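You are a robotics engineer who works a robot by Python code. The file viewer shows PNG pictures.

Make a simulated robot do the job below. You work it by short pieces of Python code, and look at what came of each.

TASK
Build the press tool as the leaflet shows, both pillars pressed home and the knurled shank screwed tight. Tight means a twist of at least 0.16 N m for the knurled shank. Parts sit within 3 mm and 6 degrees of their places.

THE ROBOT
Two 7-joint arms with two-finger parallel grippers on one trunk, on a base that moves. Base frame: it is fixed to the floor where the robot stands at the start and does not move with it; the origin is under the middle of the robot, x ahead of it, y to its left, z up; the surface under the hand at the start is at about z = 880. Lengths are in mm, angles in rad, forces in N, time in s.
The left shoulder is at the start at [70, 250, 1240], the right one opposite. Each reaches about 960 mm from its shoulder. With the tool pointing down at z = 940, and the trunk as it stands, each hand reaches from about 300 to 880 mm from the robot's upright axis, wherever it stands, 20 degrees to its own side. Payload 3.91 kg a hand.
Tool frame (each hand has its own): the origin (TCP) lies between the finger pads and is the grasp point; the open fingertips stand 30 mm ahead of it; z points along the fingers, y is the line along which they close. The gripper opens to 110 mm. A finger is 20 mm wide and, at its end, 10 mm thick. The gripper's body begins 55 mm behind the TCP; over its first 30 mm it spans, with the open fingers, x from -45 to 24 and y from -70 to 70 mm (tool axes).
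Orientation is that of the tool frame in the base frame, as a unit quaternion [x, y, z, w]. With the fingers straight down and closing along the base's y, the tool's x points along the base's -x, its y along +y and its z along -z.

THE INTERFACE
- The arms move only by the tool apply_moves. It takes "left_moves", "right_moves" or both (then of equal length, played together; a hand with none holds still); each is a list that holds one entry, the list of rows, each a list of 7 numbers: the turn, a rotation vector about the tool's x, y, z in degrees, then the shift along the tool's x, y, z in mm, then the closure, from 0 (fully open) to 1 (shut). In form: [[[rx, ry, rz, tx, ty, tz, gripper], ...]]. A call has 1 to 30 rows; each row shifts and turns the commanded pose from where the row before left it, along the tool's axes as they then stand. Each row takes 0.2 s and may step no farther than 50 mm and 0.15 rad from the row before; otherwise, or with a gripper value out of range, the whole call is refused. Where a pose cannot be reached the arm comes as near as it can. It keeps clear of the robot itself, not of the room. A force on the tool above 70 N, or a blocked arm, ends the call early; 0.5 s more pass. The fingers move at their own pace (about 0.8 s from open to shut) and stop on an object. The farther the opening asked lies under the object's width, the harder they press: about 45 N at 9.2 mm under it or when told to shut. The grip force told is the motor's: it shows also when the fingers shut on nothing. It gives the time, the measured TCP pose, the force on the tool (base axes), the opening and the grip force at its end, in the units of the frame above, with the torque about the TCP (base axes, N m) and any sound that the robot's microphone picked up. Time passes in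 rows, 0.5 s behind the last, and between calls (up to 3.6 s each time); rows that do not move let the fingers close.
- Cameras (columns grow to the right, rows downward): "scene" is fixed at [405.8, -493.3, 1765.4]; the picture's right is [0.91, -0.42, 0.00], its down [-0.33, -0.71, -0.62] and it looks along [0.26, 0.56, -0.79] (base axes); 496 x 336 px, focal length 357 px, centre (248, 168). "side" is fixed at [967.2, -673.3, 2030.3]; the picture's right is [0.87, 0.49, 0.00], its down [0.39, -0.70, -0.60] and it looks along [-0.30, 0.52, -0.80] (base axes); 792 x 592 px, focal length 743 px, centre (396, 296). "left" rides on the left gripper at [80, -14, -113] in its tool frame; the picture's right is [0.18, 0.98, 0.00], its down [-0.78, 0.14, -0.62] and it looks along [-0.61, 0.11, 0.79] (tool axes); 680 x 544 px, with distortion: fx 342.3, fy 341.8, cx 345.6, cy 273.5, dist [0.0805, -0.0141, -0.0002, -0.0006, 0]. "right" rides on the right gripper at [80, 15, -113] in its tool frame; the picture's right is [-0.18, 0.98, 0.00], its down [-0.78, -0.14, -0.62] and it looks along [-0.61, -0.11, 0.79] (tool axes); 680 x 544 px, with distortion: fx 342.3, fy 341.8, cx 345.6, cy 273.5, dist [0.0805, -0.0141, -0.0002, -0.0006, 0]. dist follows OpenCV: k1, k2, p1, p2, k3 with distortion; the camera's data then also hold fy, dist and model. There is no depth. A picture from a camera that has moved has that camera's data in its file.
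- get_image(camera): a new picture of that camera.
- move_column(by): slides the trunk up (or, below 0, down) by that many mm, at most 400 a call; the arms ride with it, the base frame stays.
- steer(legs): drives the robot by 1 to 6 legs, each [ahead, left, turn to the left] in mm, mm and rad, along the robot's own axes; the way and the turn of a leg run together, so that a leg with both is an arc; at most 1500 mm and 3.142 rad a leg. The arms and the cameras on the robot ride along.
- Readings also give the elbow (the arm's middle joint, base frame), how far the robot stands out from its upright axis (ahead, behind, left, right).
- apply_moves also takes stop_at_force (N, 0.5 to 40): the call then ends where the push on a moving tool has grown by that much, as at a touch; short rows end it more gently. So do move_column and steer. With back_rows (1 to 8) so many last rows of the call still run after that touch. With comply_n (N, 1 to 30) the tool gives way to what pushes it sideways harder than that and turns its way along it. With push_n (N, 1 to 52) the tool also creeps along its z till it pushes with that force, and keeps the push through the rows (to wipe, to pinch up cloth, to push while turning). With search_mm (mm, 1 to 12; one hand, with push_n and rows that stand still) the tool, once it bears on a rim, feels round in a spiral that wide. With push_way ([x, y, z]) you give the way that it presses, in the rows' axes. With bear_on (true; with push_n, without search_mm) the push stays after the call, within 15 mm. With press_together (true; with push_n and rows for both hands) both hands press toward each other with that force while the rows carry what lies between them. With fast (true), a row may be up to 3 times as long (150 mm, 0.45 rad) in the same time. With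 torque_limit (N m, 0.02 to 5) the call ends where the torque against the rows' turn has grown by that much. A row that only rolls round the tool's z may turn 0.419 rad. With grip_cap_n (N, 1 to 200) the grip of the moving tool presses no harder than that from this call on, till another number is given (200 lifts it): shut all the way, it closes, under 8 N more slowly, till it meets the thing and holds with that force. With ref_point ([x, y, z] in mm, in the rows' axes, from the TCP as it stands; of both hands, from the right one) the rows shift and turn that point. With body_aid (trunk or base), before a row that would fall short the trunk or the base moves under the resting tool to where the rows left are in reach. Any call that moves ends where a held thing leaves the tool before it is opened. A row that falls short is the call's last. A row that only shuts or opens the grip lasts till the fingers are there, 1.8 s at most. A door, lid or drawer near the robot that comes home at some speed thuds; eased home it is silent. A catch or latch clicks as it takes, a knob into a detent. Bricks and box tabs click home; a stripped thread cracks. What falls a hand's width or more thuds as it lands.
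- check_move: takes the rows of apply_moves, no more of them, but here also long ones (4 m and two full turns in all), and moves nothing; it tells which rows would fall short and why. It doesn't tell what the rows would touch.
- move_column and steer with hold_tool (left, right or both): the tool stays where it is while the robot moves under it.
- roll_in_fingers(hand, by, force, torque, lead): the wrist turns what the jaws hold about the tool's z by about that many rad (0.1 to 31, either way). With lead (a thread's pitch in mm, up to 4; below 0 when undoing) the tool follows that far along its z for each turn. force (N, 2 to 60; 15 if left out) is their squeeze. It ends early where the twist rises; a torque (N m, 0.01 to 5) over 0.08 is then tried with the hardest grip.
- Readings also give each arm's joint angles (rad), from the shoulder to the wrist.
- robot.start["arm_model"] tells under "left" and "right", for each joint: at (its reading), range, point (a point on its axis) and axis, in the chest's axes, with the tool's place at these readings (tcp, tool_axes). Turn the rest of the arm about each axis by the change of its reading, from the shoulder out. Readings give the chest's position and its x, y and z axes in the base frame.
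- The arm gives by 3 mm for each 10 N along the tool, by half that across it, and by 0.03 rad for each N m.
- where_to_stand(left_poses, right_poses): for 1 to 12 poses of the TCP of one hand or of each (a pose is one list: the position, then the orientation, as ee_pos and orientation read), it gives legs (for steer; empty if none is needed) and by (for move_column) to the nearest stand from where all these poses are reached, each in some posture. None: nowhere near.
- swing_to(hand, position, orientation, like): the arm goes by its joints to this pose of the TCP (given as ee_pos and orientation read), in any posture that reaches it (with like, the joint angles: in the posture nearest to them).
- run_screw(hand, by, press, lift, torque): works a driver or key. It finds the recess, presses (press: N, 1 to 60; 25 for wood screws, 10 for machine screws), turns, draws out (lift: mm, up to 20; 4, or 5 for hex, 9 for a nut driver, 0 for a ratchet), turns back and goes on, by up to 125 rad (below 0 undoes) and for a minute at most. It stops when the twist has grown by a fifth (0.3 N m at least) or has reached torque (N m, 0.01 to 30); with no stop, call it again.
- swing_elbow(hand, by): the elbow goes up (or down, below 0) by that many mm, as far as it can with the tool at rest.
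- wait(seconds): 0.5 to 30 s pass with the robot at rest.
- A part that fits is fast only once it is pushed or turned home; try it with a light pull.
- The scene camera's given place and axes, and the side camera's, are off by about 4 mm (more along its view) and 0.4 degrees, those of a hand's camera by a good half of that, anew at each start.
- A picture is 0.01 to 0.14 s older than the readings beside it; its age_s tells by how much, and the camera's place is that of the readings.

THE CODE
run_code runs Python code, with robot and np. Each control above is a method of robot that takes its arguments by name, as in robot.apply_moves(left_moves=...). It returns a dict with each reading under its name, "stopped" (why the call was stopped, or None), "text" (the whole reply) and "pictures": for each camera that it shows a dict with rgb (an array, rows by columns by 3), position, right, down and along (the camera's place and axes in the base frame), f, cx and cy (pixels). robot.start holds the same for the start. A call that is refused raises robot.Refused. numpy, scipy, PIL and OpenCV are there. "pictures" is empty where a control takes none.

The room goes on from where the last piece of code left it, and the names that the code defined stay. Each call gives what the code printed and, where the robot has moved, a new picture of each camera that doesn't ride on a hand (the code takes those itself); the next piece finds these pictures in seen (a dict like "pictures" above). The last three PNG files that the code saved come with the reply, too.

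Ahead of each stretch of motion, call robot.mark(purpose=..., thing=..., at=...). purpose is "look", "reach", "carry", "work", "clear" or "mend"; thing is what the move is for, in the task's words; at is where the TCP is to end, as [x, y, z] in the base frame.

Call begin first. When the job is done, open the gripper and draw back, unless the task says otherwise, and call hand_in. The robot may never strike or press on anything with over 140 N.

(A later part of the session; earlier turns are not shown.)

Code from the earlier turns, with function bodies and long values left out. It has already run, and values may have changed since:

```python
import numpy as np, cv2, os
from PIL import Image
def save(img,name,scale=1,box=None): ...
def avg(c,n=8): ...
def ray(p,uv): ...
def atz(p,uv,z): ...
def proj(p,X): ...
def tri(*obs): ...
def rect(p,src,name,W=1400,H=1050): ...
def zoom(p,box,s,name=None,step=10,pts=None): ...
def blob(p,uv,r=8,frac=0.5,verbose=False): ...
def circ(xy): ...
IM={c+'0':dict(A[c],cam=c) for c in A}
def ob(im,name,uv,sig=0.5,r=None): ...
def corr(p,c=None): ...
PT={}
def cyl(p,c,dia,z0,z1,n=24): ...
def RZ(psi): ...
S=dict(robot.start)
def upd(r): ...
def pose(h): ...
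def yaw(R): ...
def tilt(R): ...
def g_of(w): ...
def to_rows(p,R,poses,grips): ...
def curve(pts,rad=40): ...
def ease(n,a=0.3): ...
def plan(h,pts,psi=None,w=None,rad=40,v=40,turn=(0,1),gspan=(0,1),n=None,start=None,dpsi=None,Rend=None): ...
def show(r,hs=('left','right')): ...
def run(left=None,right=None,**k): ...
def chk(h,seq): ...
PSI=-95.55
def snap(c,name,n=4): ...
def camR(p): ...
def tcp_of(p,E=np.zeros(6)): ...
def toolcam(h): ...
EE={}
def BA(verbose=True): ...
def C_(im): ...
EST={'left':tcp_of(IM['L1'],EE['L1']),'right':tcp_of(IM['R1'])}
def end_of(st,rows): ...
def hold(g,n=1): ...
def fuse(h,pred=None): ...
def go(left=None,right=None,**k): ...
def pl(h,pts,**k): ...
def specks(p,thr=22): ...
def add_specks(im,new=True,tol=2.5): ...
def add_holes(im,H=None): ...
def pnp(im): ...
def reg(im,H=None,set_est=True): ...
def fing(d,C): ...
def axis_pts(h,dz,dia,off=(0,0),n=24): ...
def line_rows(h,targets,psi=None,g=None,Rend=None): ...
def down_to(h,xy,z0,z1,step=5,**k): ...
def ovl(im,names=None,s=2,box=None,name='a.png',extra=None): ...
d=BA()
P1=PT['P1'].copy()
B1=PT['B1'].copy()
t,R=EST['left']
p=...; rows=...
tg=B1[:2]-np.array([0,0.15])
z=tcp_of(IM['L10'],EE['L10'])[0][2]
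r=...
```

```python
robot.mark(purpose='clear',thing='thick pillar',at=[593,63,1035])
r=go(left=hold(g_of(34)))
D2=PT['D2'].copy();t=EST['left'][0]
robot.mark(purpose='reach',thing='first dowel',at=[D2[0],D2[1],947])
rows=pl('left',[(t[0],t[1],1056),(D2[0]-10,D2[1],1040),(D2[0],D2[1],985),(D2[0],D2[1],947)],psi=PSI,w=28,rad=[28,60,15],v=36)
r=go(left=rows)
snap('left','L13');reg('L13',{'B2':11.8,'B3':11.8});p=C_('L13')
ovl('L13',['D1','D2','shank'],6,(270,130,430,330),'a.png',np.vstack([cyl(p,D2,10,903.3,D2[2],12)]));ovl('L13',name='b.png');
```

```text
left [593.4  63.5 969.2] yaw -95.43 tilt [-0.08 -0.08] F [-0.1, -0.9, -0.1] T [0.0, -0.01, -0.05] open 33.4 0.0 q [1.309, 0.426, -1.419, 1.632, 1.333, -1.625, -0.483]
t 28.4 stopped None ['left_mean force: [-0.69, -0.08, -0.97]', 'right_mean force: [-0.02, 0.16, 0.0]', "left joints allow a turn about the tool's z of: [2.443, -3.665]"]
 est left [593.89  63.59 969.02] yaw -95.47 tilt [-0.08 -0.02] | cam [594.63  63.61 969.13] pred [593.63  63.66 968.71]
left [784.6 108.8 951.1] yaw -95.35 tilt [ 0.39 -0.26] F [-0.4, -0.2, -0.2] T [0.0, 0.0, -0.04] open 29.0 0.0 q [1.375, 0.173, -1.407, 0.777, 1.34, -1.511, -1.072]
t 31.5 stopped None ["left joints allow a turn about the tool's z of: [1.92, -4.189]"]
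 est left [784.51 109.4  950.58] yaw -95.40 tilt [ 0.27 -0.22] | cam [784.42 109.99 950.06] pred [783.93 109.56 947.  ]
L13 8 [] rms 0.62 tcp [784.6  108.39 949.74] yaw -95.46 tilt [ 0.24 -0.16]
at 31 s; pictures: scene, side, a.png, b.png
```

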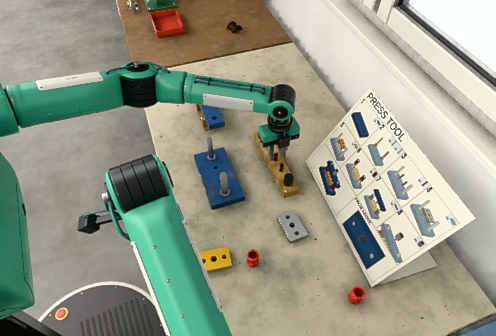

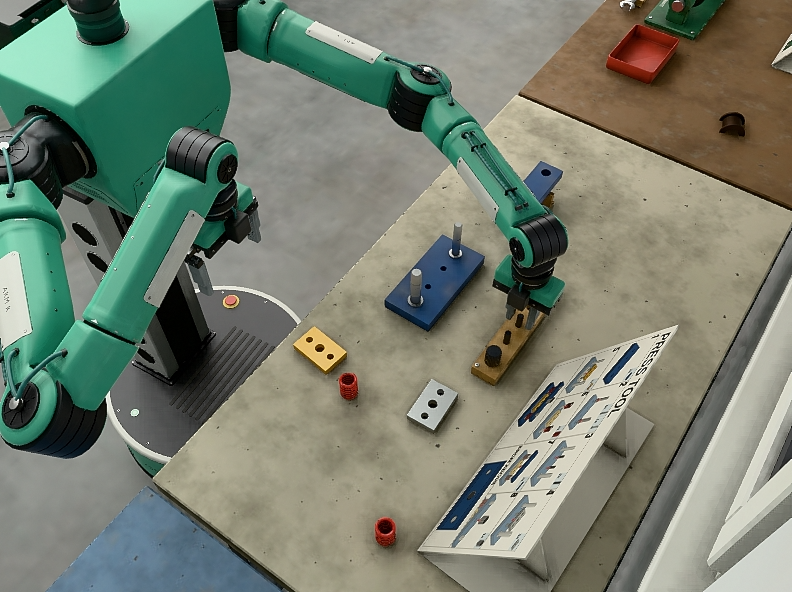

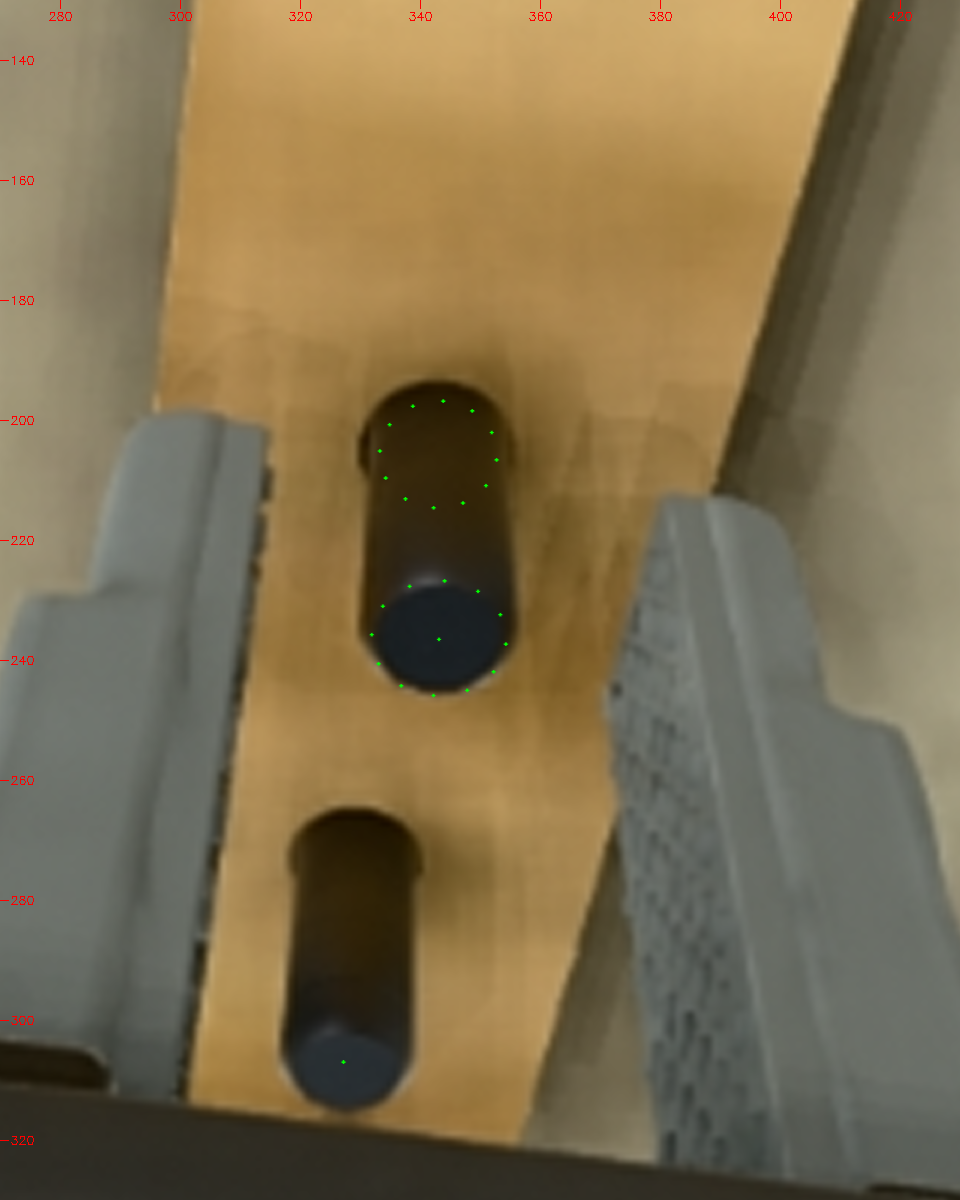

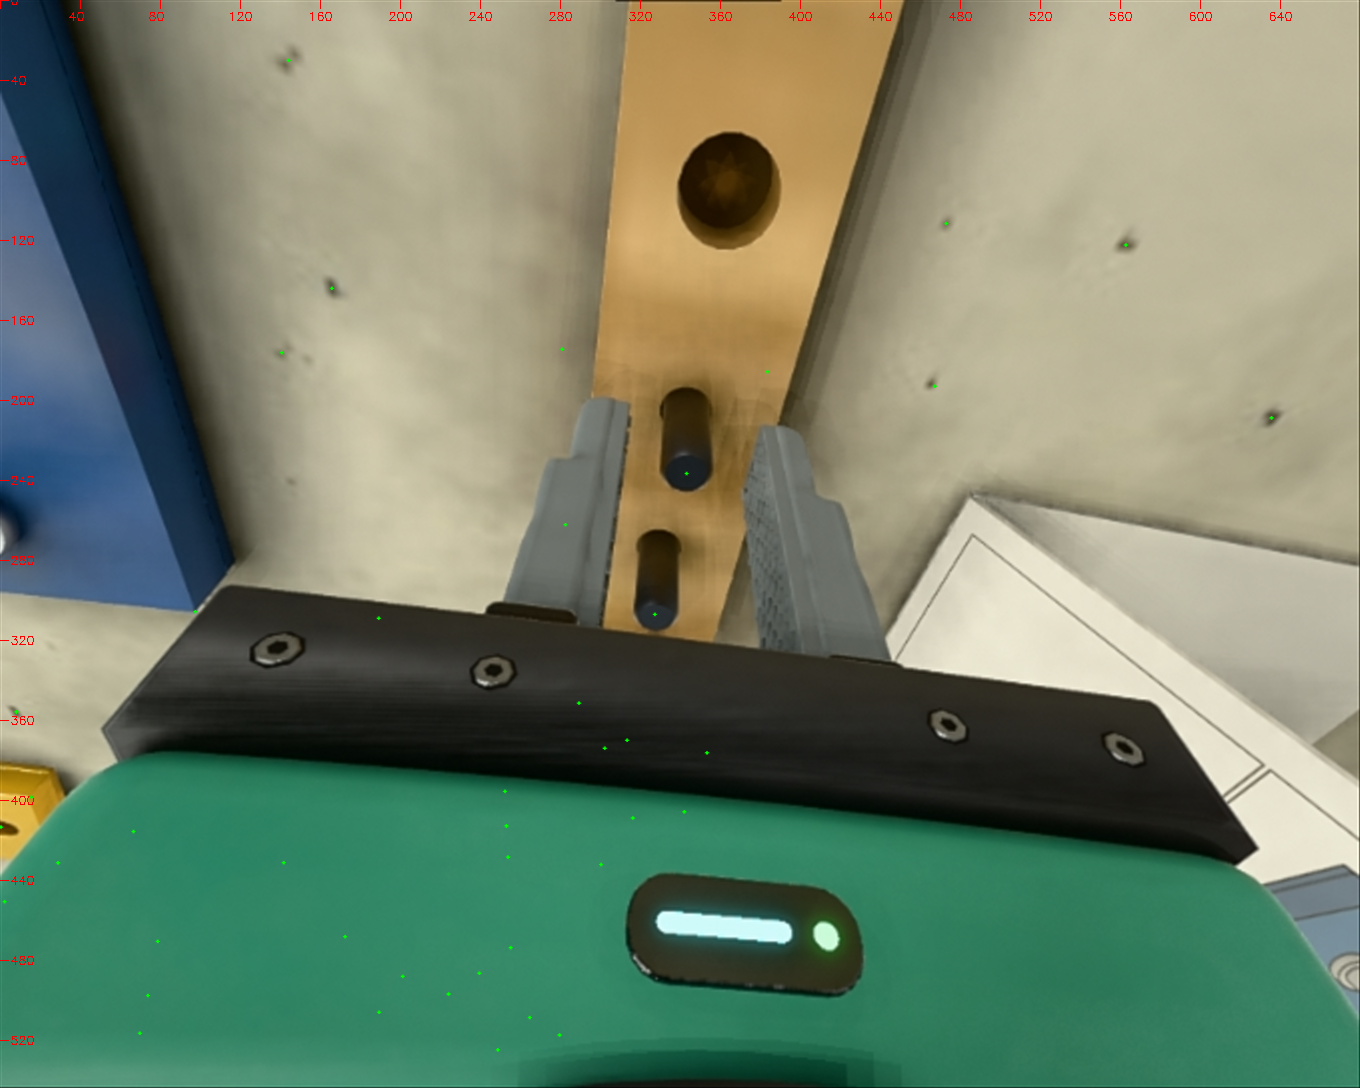

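```python
ob('L13','D2',(343.2,236.5));ob('L13','D1',(327.6,308.5))
r=go(left=line_rows('left',[(D2[0],D2[1],946)],psi=PSI,g=g_of(20))+hold(1))
snap('left','L14');reg('L14',{'B2':11.8,'B3':11.8})
t,R=EST['left'];off=R.inv().apply(np.r_[D2[:2],890]-t);print('dowel in tool',off)
B3=PT['B3'].copy()
if 9<S['left_opening']<14:
    robot.mark(purpose='carry',thing='first dowel',at=[B3[0],B3[1],946])
    off[1]=0
    tg=B3[:2]-RZ(PSI).apply(off)[:2]
    rows=pl('left',[(t[0],t[1],1000),(tg[0],tg[1],1000),(tg[0],tg[1],975)],psi=PSI,rad=[24,24],v=32)
    r=go(left=rows)
    snap('left','L15');reg('L15',{'B2':11.8});p=C_('L15')
    ovl('L15',[],6,(290,130,410,330),'a.png',np.vstack([cyl(p,B3,11.8,B3[2],B3[2]),proj(p,axis_pts('left',13.5,9.5,off)),proj(p,axis_pts('left',61,11,off))]))
    ovl('L15',name='b.png')
```

```text
left [783.1 109.8 947.9] yaw -96.00 tilt [-0.08  0.09] F [-0.7, -0.8, 2.4] T [-0.01, -0.07, -0.01] open 10.5 45.2 q [1.372, 0.171, -1.407, 0.768, 1.34, -1.515, -1.087]
t 32.1 stopped None ["left joints allow a turn about the tool's z of: [1.92, -4.189]"]
 est left [783.93 109.88 947.46] yaw -95.81 tilt [-0.04  0.06] | cam [784.77 110.27 948.47] pred [783.93 109.56 946.  ]
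L14 8 [] rms 0.66 tcp [783.91 109.94 947.48] yaw -95.92 tilt [-0.07  0.09]
dowel in tool [-0.45  0.13 57.48]
left [601.2 158.8 973.9] yaw -95.43 tilt [0.01 0.16] F [1.1, 0.7, -0.1] T [0.0, 0.0, 0.0] open 10.5 45.3 q [1.293, 0.625, -1.381, 1.695, 1.347, -1.621, -0.621]
t 34.7 stopped None ["left joints allow a turn about the tool's z of: [2.269, -3.665]"]
 est left [601.99 159.54 974.35] yaw -95.53 tilt [-0.01  0.09] | cam [602.16 159.62 974.15] pred [602.6 160.2 975. ]
L15 8 [] rms 0.19 tcp [602.5  159.18 974.54] yaw -95.50 tilt [-0.04  0.09]
at 35 s; pictures: scene, side, a.png, b.png
```

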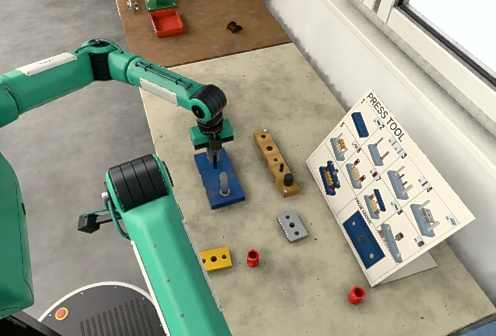

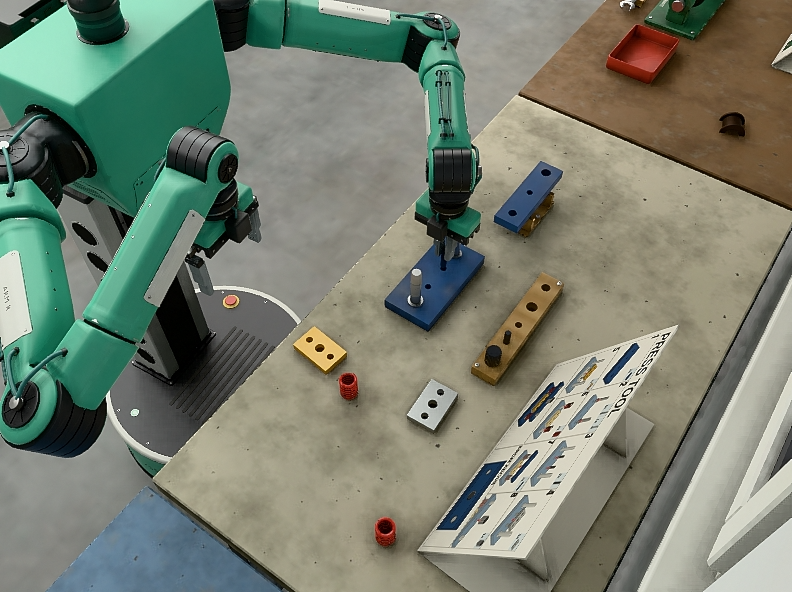

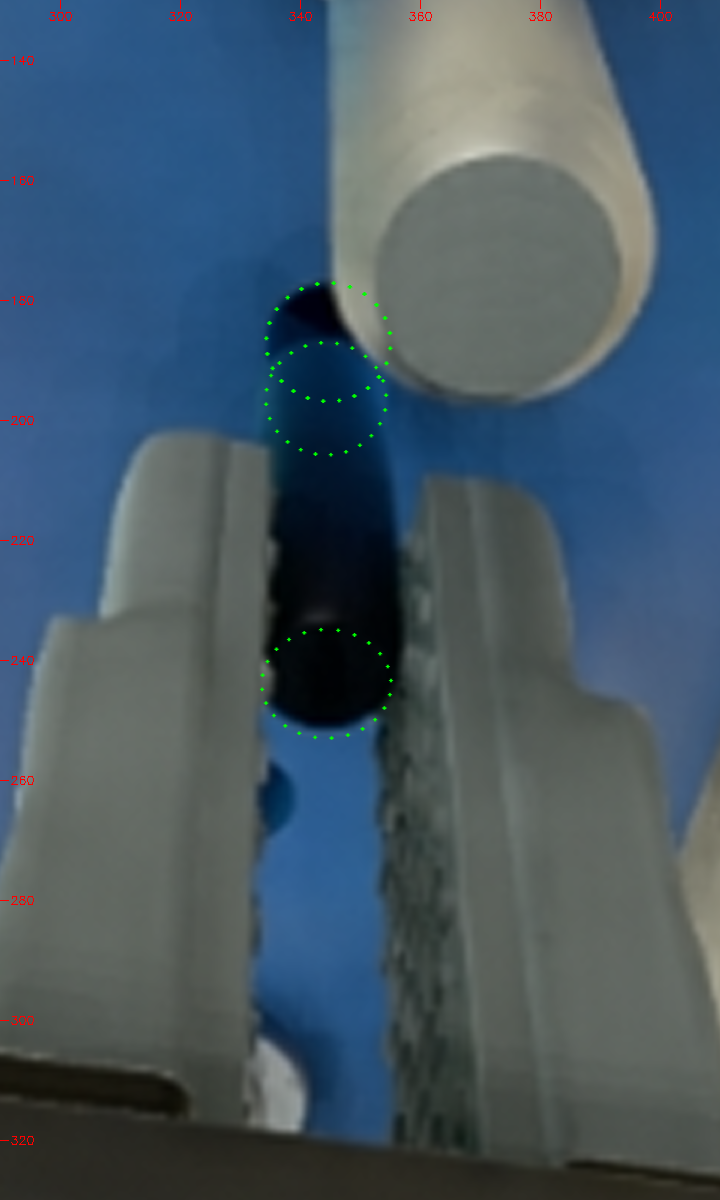

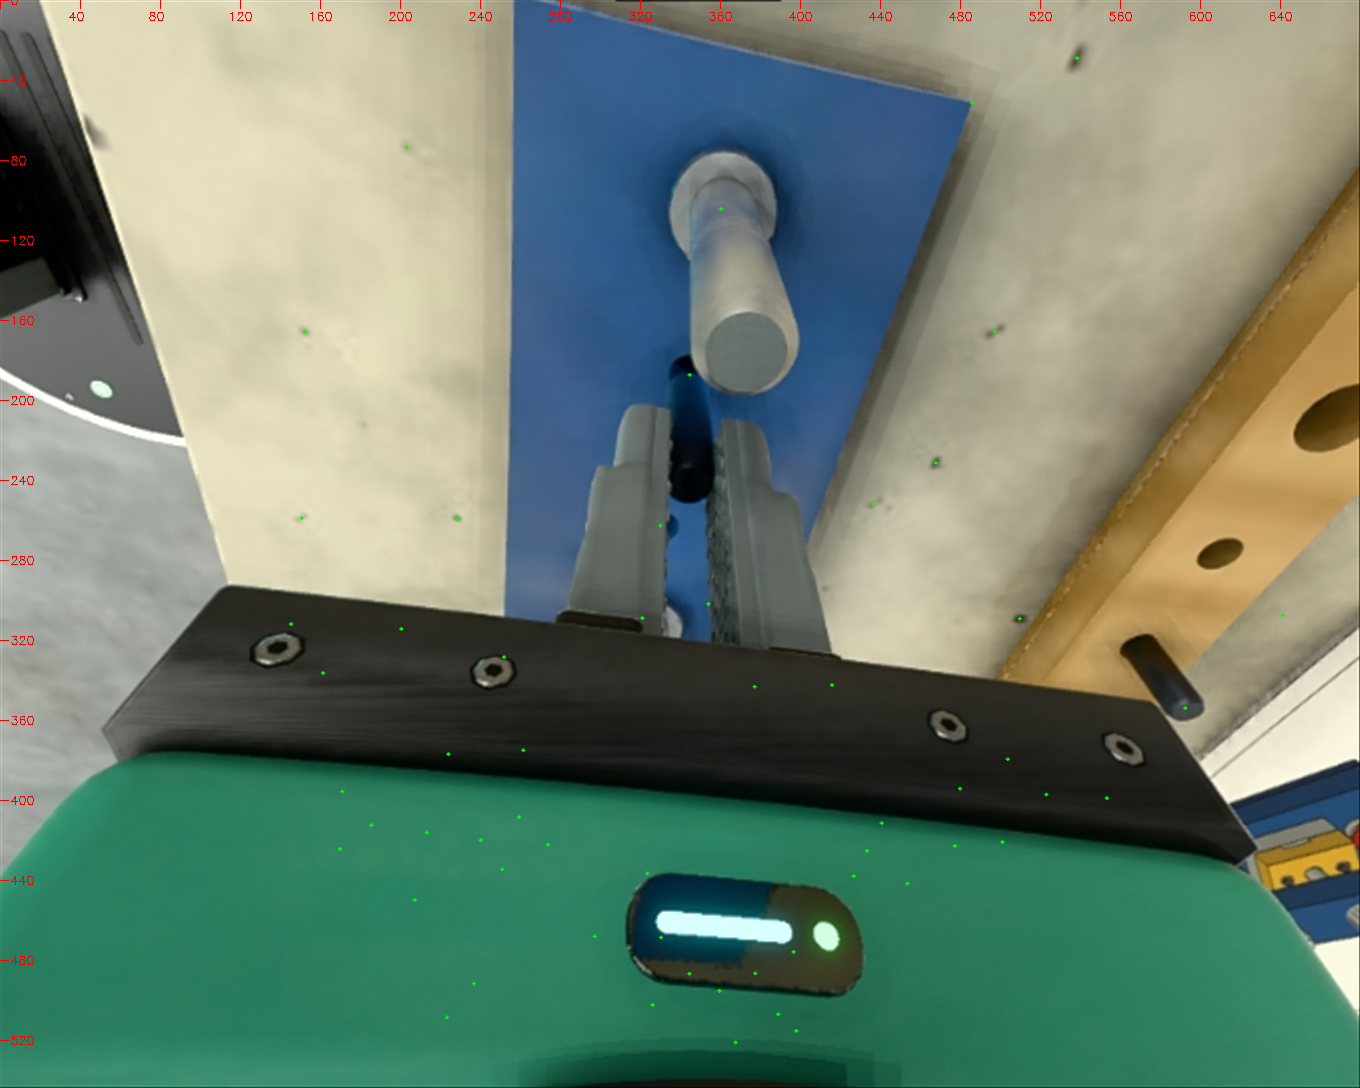

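```python
tg=np.array([602.65,160.05])
r=go(left=down_to('left',tg,972,942,psi=PSI),stop_at_force=8)
snap('left','L16');reg('L16',{'B2':11.8},set_est=False);ovl('L16',[],4,(220,100,480,340));
```

```text
left [601.6 158.7 947.8] yaw -95.51 tilt [0. 0.] F [0.2, -0.6, 0.4] T [0.0, -0.04, -0.05] open 10.5 45.3 q [1.255, 0.621, -1.395, 1.677, 1.312, -1.585, -0.635]
t 36.8 stopped stopped in row 7 (left hand): the force on the tool changed by as much as was asked; the commanded pose now lies on the row's line, as far along as the tool got ["left joints allow a turn about the tool's z of: [2.269, -3.84]", "stopped in row 7 (left hand): the force on the tool changed by as much as was asked; the commanded pose now lies on the row's line, as far along as the tool got"]
 est left [602.18 159.06 948.  ] yaw -95.55 tilt [-0.02  0.  ] | cam [602.75 159.42 948.19] pred None
L16 7 [] rms 0.12 tcp [602.95 160.12 947.86] yaw -95.53 tilt [-0.05  0.04]
at 37 s; pictures: scene, side, a.png
```

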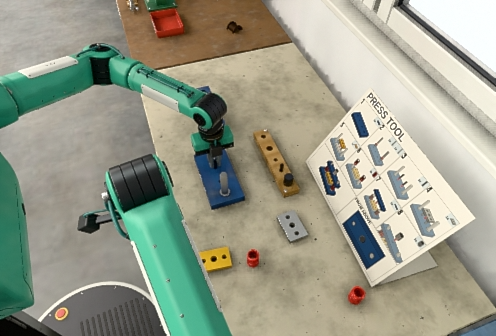

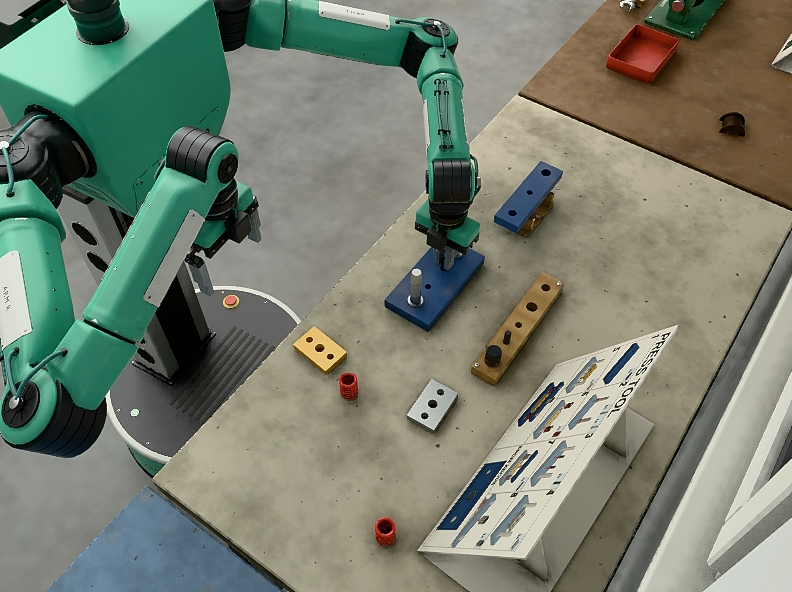

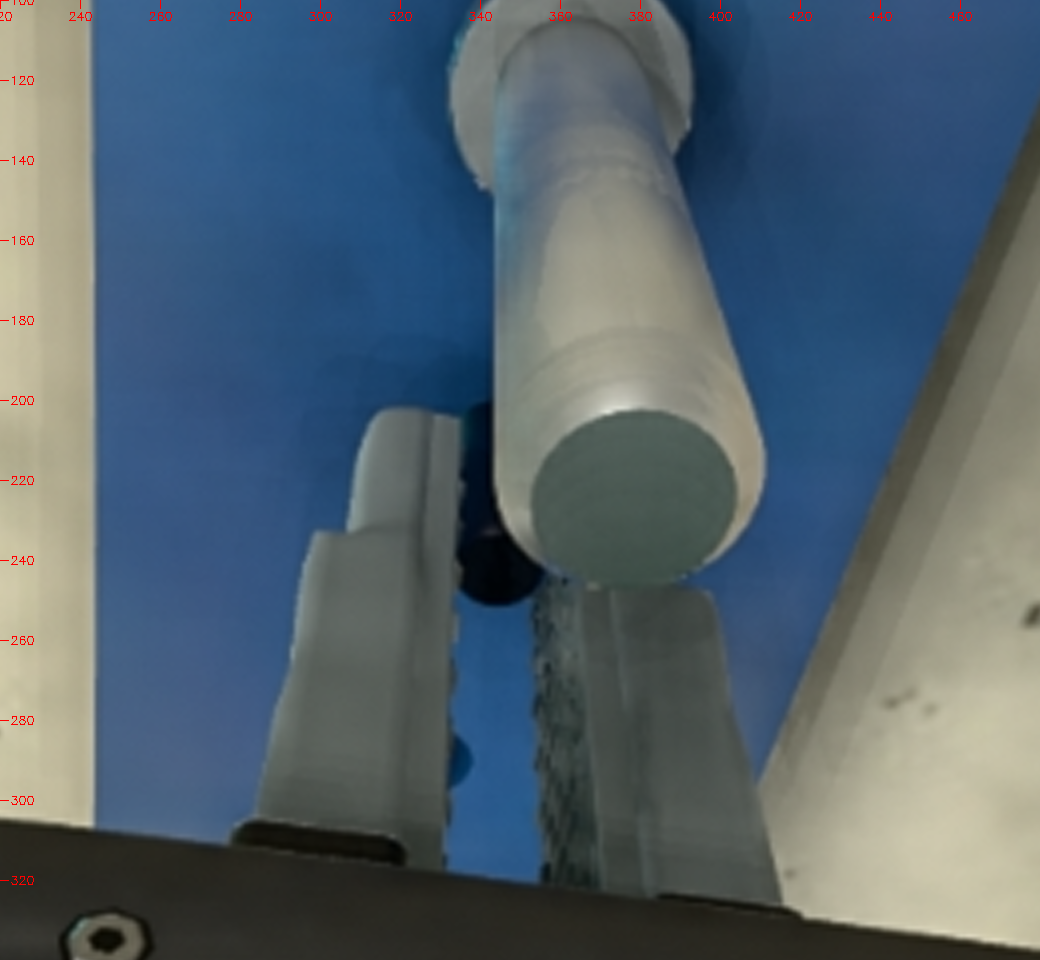

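```python
robot.mark(purpose='clear',thing='first dowel',at=[602.7,160,985])
r=go(left=hold(g_of(26)))
D1=PT['D1'].copy();t=EST['left'][0]
robot.mark(purpose='reach',thing='second dowel',at=[D1[0],D1[1],947])
rows=pl('left',[(t[0],t[1],1002),(D1[0],D1[1],1002),(D1[0],D1[1],947)],psi=PSI,w=26,rad=[28,28],v=36)
r=go(left=rows)
snap('left','L17');reg('L17',{'B2':11.8});p=C_('L17')
ovl('L17',['D1','shank'],6,(270,130,430,330),'a.png',np.vstack([cyl(p,D1,10,903.3,D1[2],12)]));ovl('L17',name='b.png');
```

```text
left [600.4 159.8 948. ] yaw -95.51 tilt [0. 0.] F [0.5, -0.3, 0.8] T [0.0, -0.01, 0.0] open 26.3 0.1 q [1.255, 0.623, -1.395, 1.682, 1.312, -1.587, -0.632]
t 37.4 stopped None ['left_mean force: [0.29, 0.08, 0.03]', 'right_mean force: [-0.05, 0.14, -0.19]', "left joints allow a turn about the tool's z of: [2.269, -3.84]"]
 est left [601.45 159.64 947.97] yaw -95.51 tilt [-0.05  0.04] | cam [601.76 160.07 947.92] pred [602.18 159.06 948.  ]
left [779.5  64.  946.9] yaw -95.51 tilt [0.01 0.16] F [0.7, 0.0, 0.2] T [0.0, -0.02, 0.0] open 26.3 0.0 q [1.365, 0.084, -1.375, 0.716, 1.3, -1.527, -1.049]
t 40.6 stopped None ["left joints allow a turn about the tool's z of: [1.92, -4.014]"]
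 est left [779.83  64.87 947.02] yaw -95.54 tilt [0.02 0.14] | cam [780.78  65.51 947.15] pred [779.19  65.1  947.  ]
L17 3 [] rms 0.44 tcp [781.22  65.73 947.67] yaw -95.62 tilt [0.08 0.25]
at 41 s; pictures: scene, side, a.png, b.png
```

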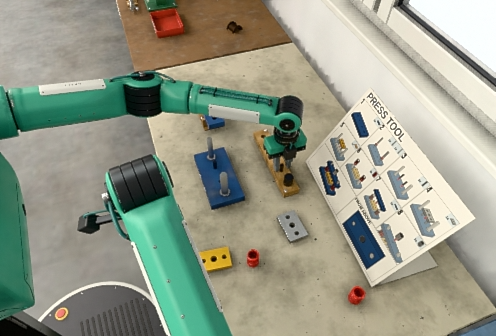

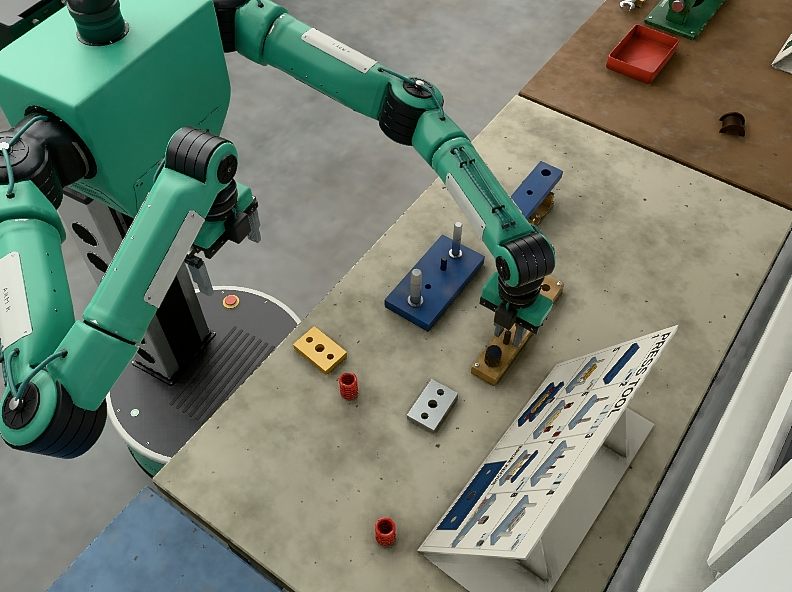

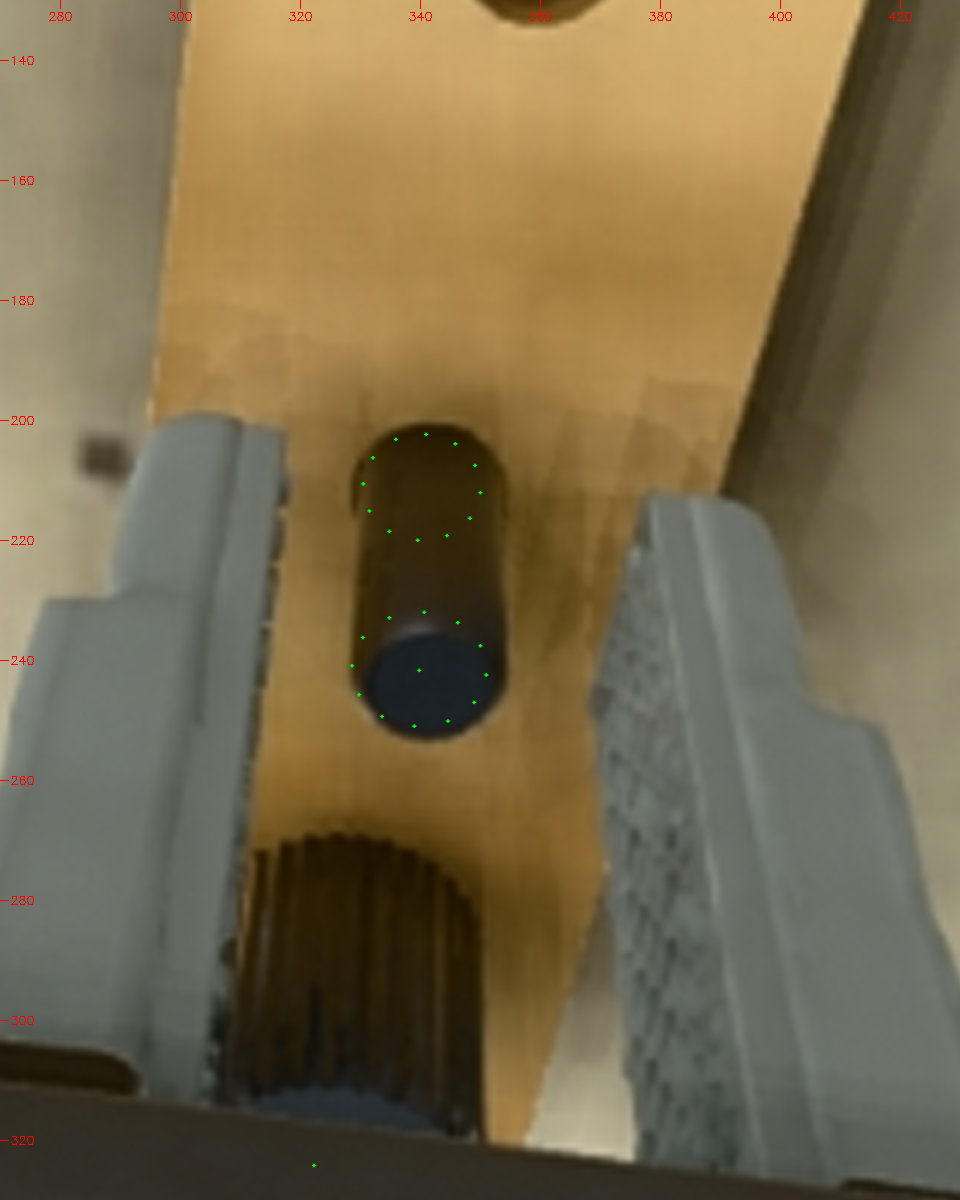

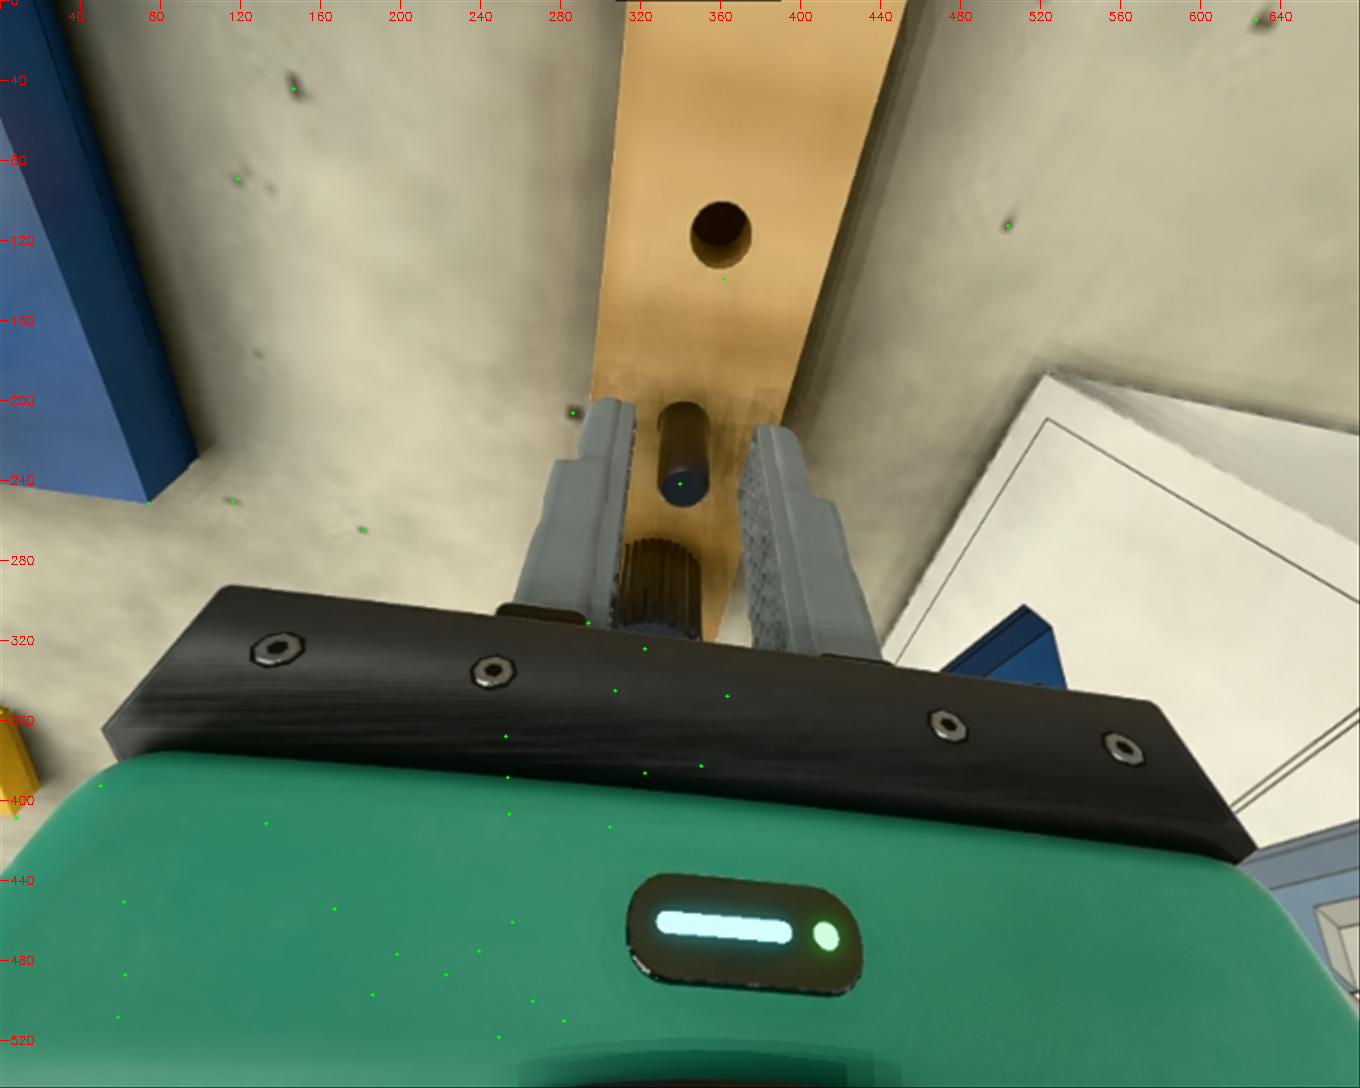

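```python
D1=atz(C_('L17'),(341.5,244.4),932.7);print(D1,atz(C_('L17'),(341.7,212),903.3))
t0=EST['left'][0].copy()
r=go(left=line_rows('left',[(D1[0],D1[1],947.3)],psi=PSI,g=g_of(20))+hold(1))
snap('left','L18')
tc=toolcam('left');B2=PT['B2'].copy()
if 9<S['left_opening']<14:
    robot.mark(purpose='carry',thing='second dowel',at=[B2[0],B2[1],947])
    t=EST['left'][0];tg=B2[:2]
    rows=pl('left',[(t[0],t[1],1000),(tg[0],tg[1],1000),(tg[0],tg[1],975)],psi=PSI,rad=[24,24],v=32)
    r=go(left=rows)
    snap('left','L19');reg('L19',{'xx':1} and {});p=C_('L19')
    o1=ovl('L19',[],6,(290,130,410,330),None,np.vstack([cyl(p,B2,11.8,B2[2],B2[2]),proj(p,axis_pts('left',14.8,9.5)),proj(p,axis_pts('left',63,11))]))
    o2=zoom(IM['L18'],(290,130,410,330),6,pts=proj(tc,np.c_[4.75*np.cos(np.arange(12)*np.pi/6),4.75*np.sin(np.arange(12)*np.pi/6),np.full(12,14.8)]))
    Image.fromarray(np.hstack([o1,o2])).save('a.png')
```

```text
[780.03  64.11 932.7 ] [779.97  64.76 903.3 ]
left [777.7  64.6 946. ] yaw -95.27 tilt [ 0.49 -0.02] F [0.8, 0.9, 0.3] T [0.02, -0.05, 0.0] open 10.5 44.4 q [1.361, 0.094, -1.375, 0.742, 1.297, -1.522, -1.033]
t 41.3 stopped None ["left joints allow a turn about the tool's z of: [1.92, -4.014]"]
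 est left [779.23  64.42 946.7 ] yaw -95.45 tilt [ 0.27 -0.02] | cam [779.96  64.53 946.8 ] pred [780.03  64.11 947.3 ]
left [596.3 106.5 976.5] yaw -95.43 tilt [-0.17 -0.15] F [0.3, -0.6, -1.3] T [0.0, 0.01, 0.0] open 10.5 44.9 q [1.292, 0.518, -1.379, 1.672, 1.337, -1.641, -0.545]
t 44.1 stopped None ["left joints allow a turn about the tool's z of: [2.443, -3.665]"]
 est left [597.26 105.81 975.92] yaw -95.50 tilt [-0.11 -0.12] | cam [598.23 104.95 976.25] pred [597.25 106.   975.  ]
L19 9 [] rms 0.32 tcp [596.98 106.57 976.05] yaw -95.46 tilt [-0.2  -0.16]
at 44 s; pictures: scene, side, a.png
```

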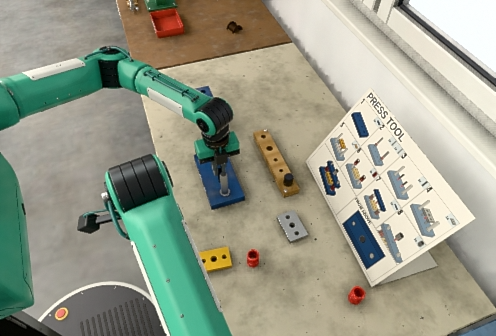

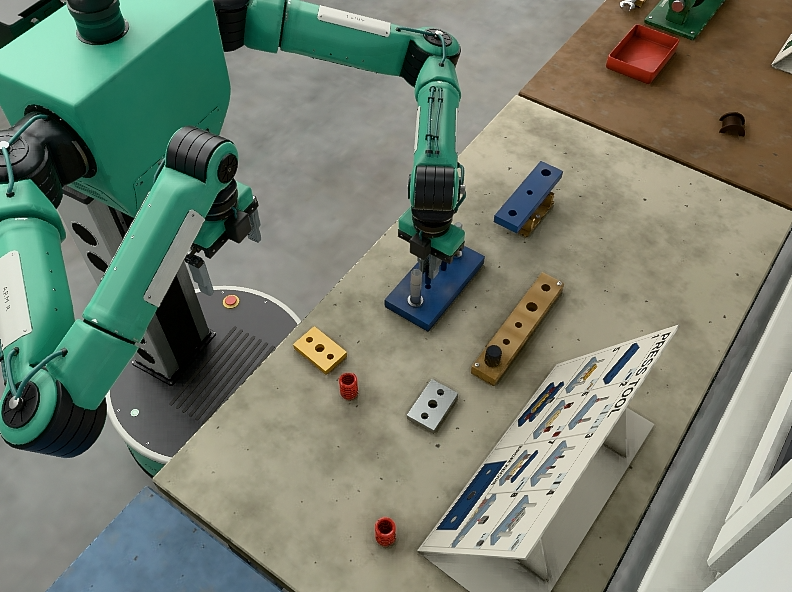

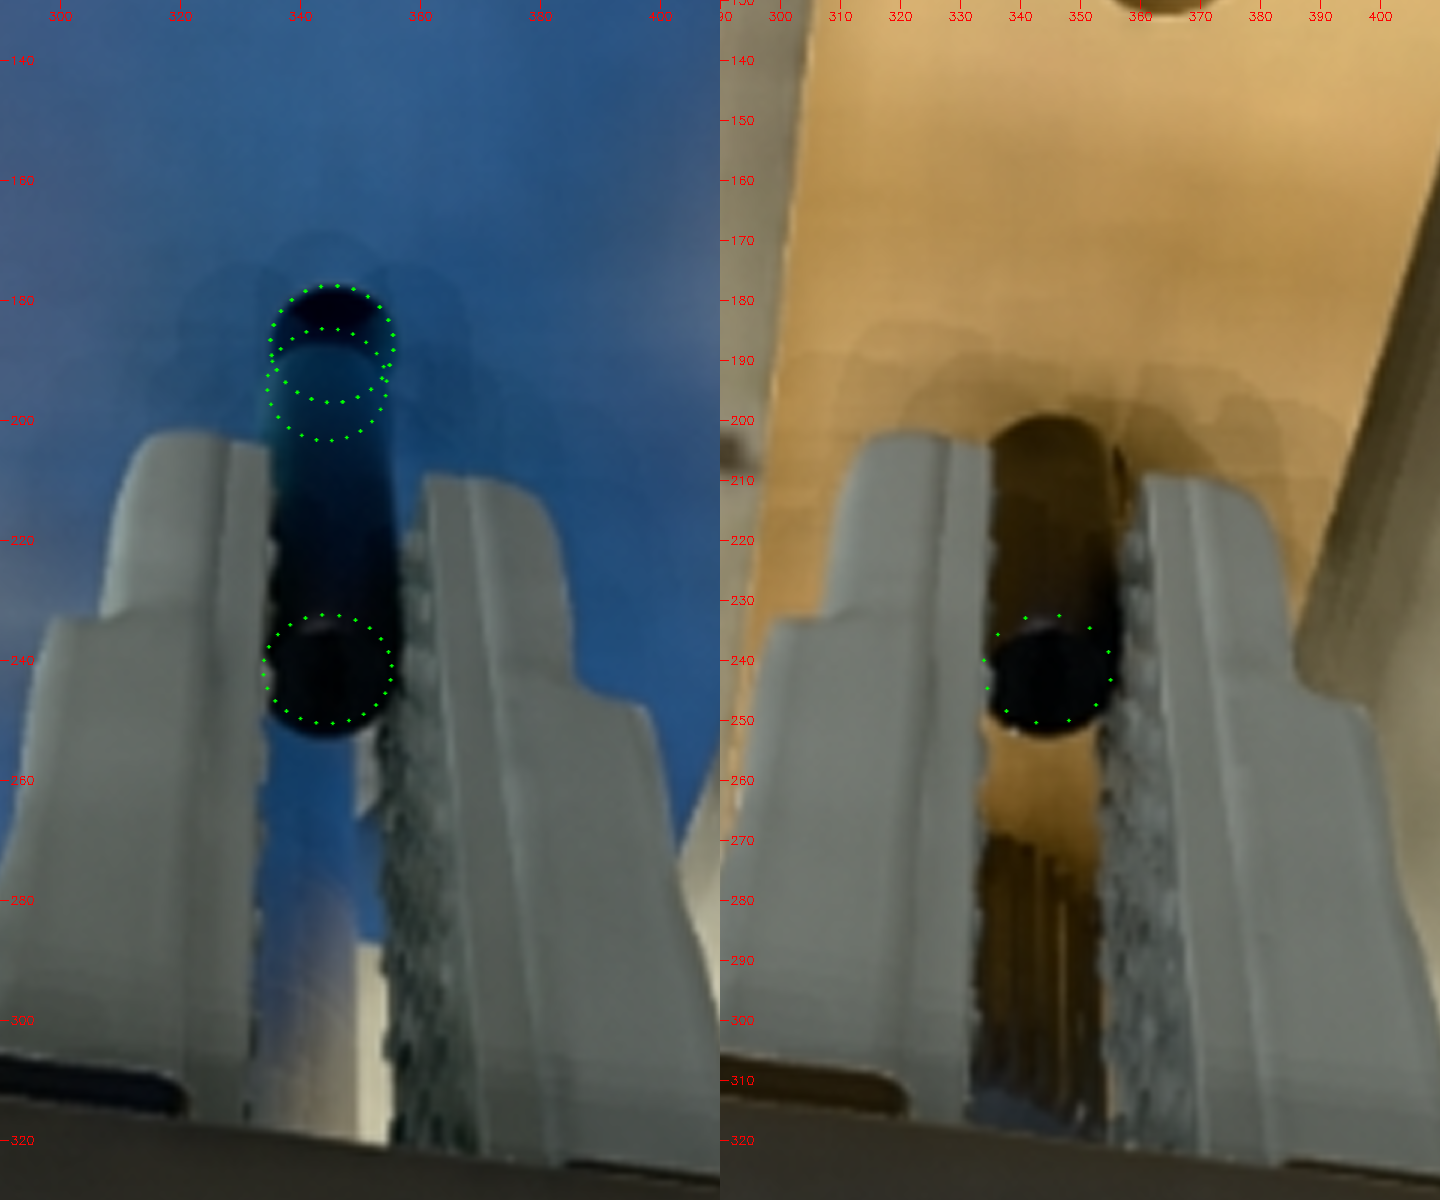

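```python
tg=np.array([597.4,106.8])
r=go(left=down_to('left',tg,973,943,psi=PSI),stop_at_force=8)
snap('left','L20');reg('L20',{'B2':11.8},set_est=False);ovl('L20',[],4,(220,40,480,340));
```

```text
left [596.4 106.2 947.2] yaw -95.43 tilt [-0.09 -0.24] F [0.5, -0.9, -0.2] T [-0.03, -0.01, 0.03] open 10.5 45.0 q [1.251, 0.513, -1.396, 1.651, 1.297, -1.602, -0.559]
t 46.4 stopped stopped in row 7 (left hand): the force on the tool changed by as much as was asked; the commanded pose now lies on the row's line, as far along as the tool got ["left joints allow a turn about the tool's z of: [2.443, -3.665]", "stopped in row 7 (left hand): the force on the tool changed by as much as was asked; the commanded pose now lies on the row's line, as far along as the tool got"]
 est left [597.19 106.58 947.25] yaw -95.47 tilt [-0.17 -0.24] | cam [597.97 106.97 947.3 ] pred None
L20 9 [] rms 0.36 tcp [598.01 106.64 946.89] yaw -95.47 tilt [-0.23 -0.22]
at 46 s; pictures: scene, side, a.png
```

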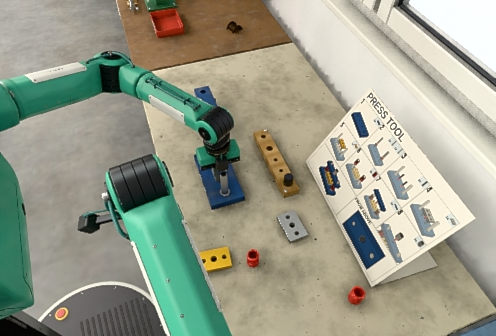

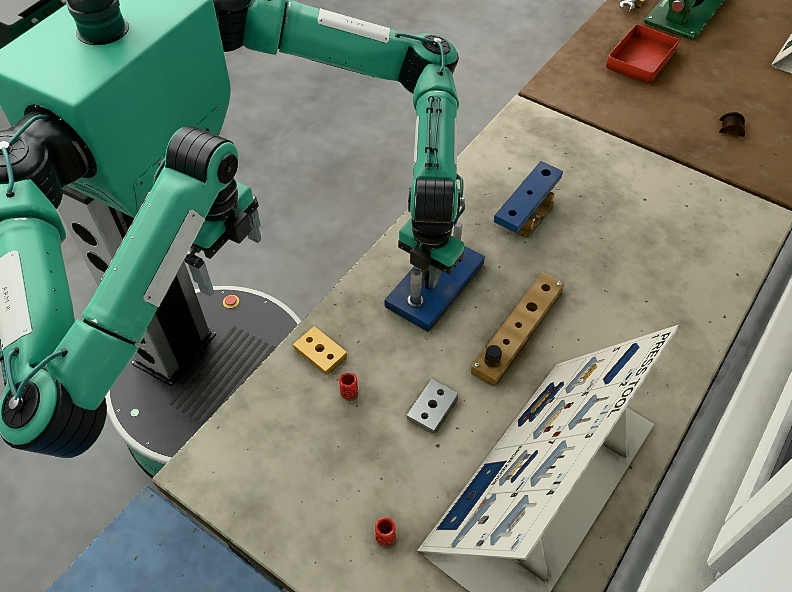

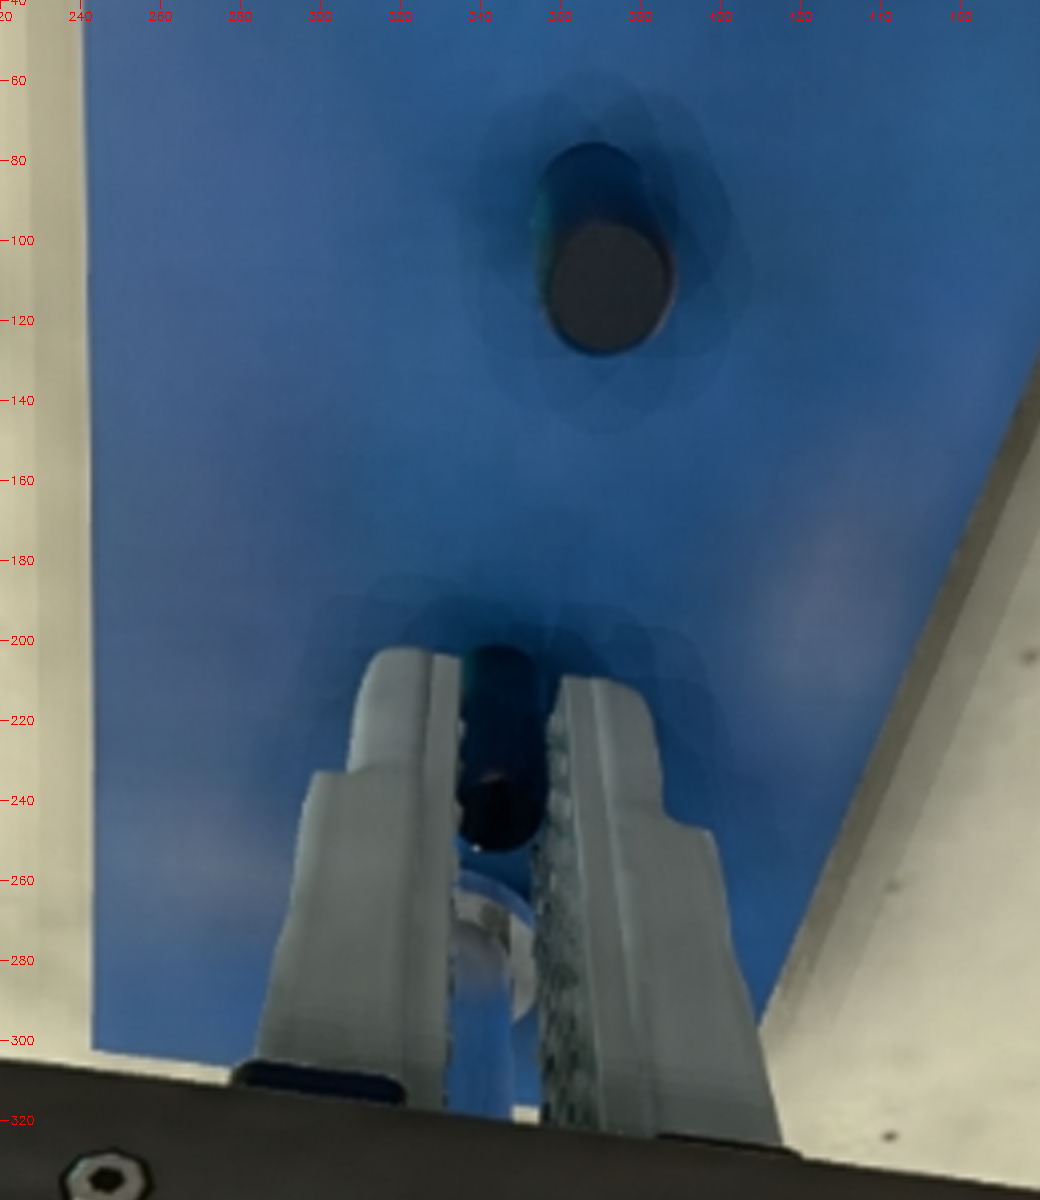

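```python
robot.mark(purpose='clear',thing='second dowel',at=[665,440,1070])
r=go(left=hold(g_of(26)))
fuse('right')
t=EST['left'][0];G=PT['Gc'].copy();psiG=np.degrees(np.arctan2(*(PT['G2']-PT['G1'])[1::-1]))-180;print(G,psiG)
lp=[(t[0],t[1],1075),(665,440,1075)];rp=[(G[0],G[1],1060),(G[0],G[1],955)]
a=pl('left',lp,psi=PSI,w=80,rad=45,v=40,gspan=(.3,1));b=pl('right',rp,psi=psiG,w=78,rad=100,v=40);n=max(len(a),len(b))
a=pl('left',lp,psi=PSI,w=80,rad=45,n=n,gspan=(.3,1));b=pl('right',rp,psi=psiG,w=78,rad=100,n=n)
print(n,robot.check_move(left_moves=[a],right_moves=[b])['text'])
robot.mark(purpose='reach',thing='grey plate',at=[G[0],G[1],912])
r=go(left=a,right=b)
snap('right','R2');reg('R2',{'G1':12.3,'Gc':16,'G2':12.3});ovl('R2');
snap('left','L21');reg('L21',{'Tc':12,'T4':16.5});ovl('L21',name='b.png');
```

```text
left [596.5 106.3 946.1] yaw -95.43 tilt [-0.25 -0.23] F [-0.1, -0.2, 0.0] T [0.0, 0.04, -0.01] open 26.3 0.1 q [1.25, 0.513, -1.396, 1.649, 1.297, -1.6, -0.559]
t 46.9 stopped None ['left_mean force: [0.02, -0.26, 0.17]', 'right_mean force: [-0.36, 0.08, -0.16]', "left joints allow a turn about the tool's z of: [2.443, -3.665]"]
 est left [597.44 106.64 946.51] yaw -95.48 tilt [-0.2  -0.22] | cam [598.64 107.02 946.17] pred [597.19 106.58 947.25]
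 est right [ 389.15 -168.42 1167.7 ] yaw 0.00 tilt [-0.13 -0.01] | cam [ 388.9  -167.65 1168.29] pred None
[ 720.67 -107.85  893.4 ] -92.42161040342185
15 every row is in reach
left [ 664.   437.6 1076.3] yaw -95.68 tilt [ 0.32 -0.18] F [0.9, 0.1, -0.1] T [0.02, -0.03, 0.03] open 79.6 0.0 q [1.41, 0.951, -1.243, 1.391, 1.438, -1.737, -1.258]
right [ 720.  -108.4  955.6] yaw -92.43 tilt [-0.17 -0.16] F [0.6, -0.4, -0.2] T [0.01, 0.0, 0.01] open 78.4 0.1 q [1.393, 0.339, -1.501, 1.155, -1.731, 1.51, -0.712]
t 51.4 stopped None ["left joints allow a turn about the tool's z of: [1.745, -4.189]", "right joints allow a turn about the tool's z of: [3.665, -2.269]"]
 est left [ 664.63  438.86 1075.83] yaw -95.66 tilt [ 0.22 -0.1 ] | cam [ 664.89  438.97 1076.2 ] pred [ 665.  440. 1075.]
 est right [ 720.54 -107.68  956.01] yaw -92.42 tilt [-0.07 -0.05] | cam [ 720.96 -106.8   957.42] pred [ 720.67 -107.85  955.  ]
R2 5 [] rms 0.53 tcp [ 721.14 -107.06  957.1 ] yaw -92.50 tilt [ 0.06 -0.01]
L21 15 ['Tc'] rms 0.50 tcp [ 665.33  438.68 1076.08] yaw -95.71 tilt [ 0.39 -0.11]
at 51 s; pictures: scene, side, a.png, b.png
```

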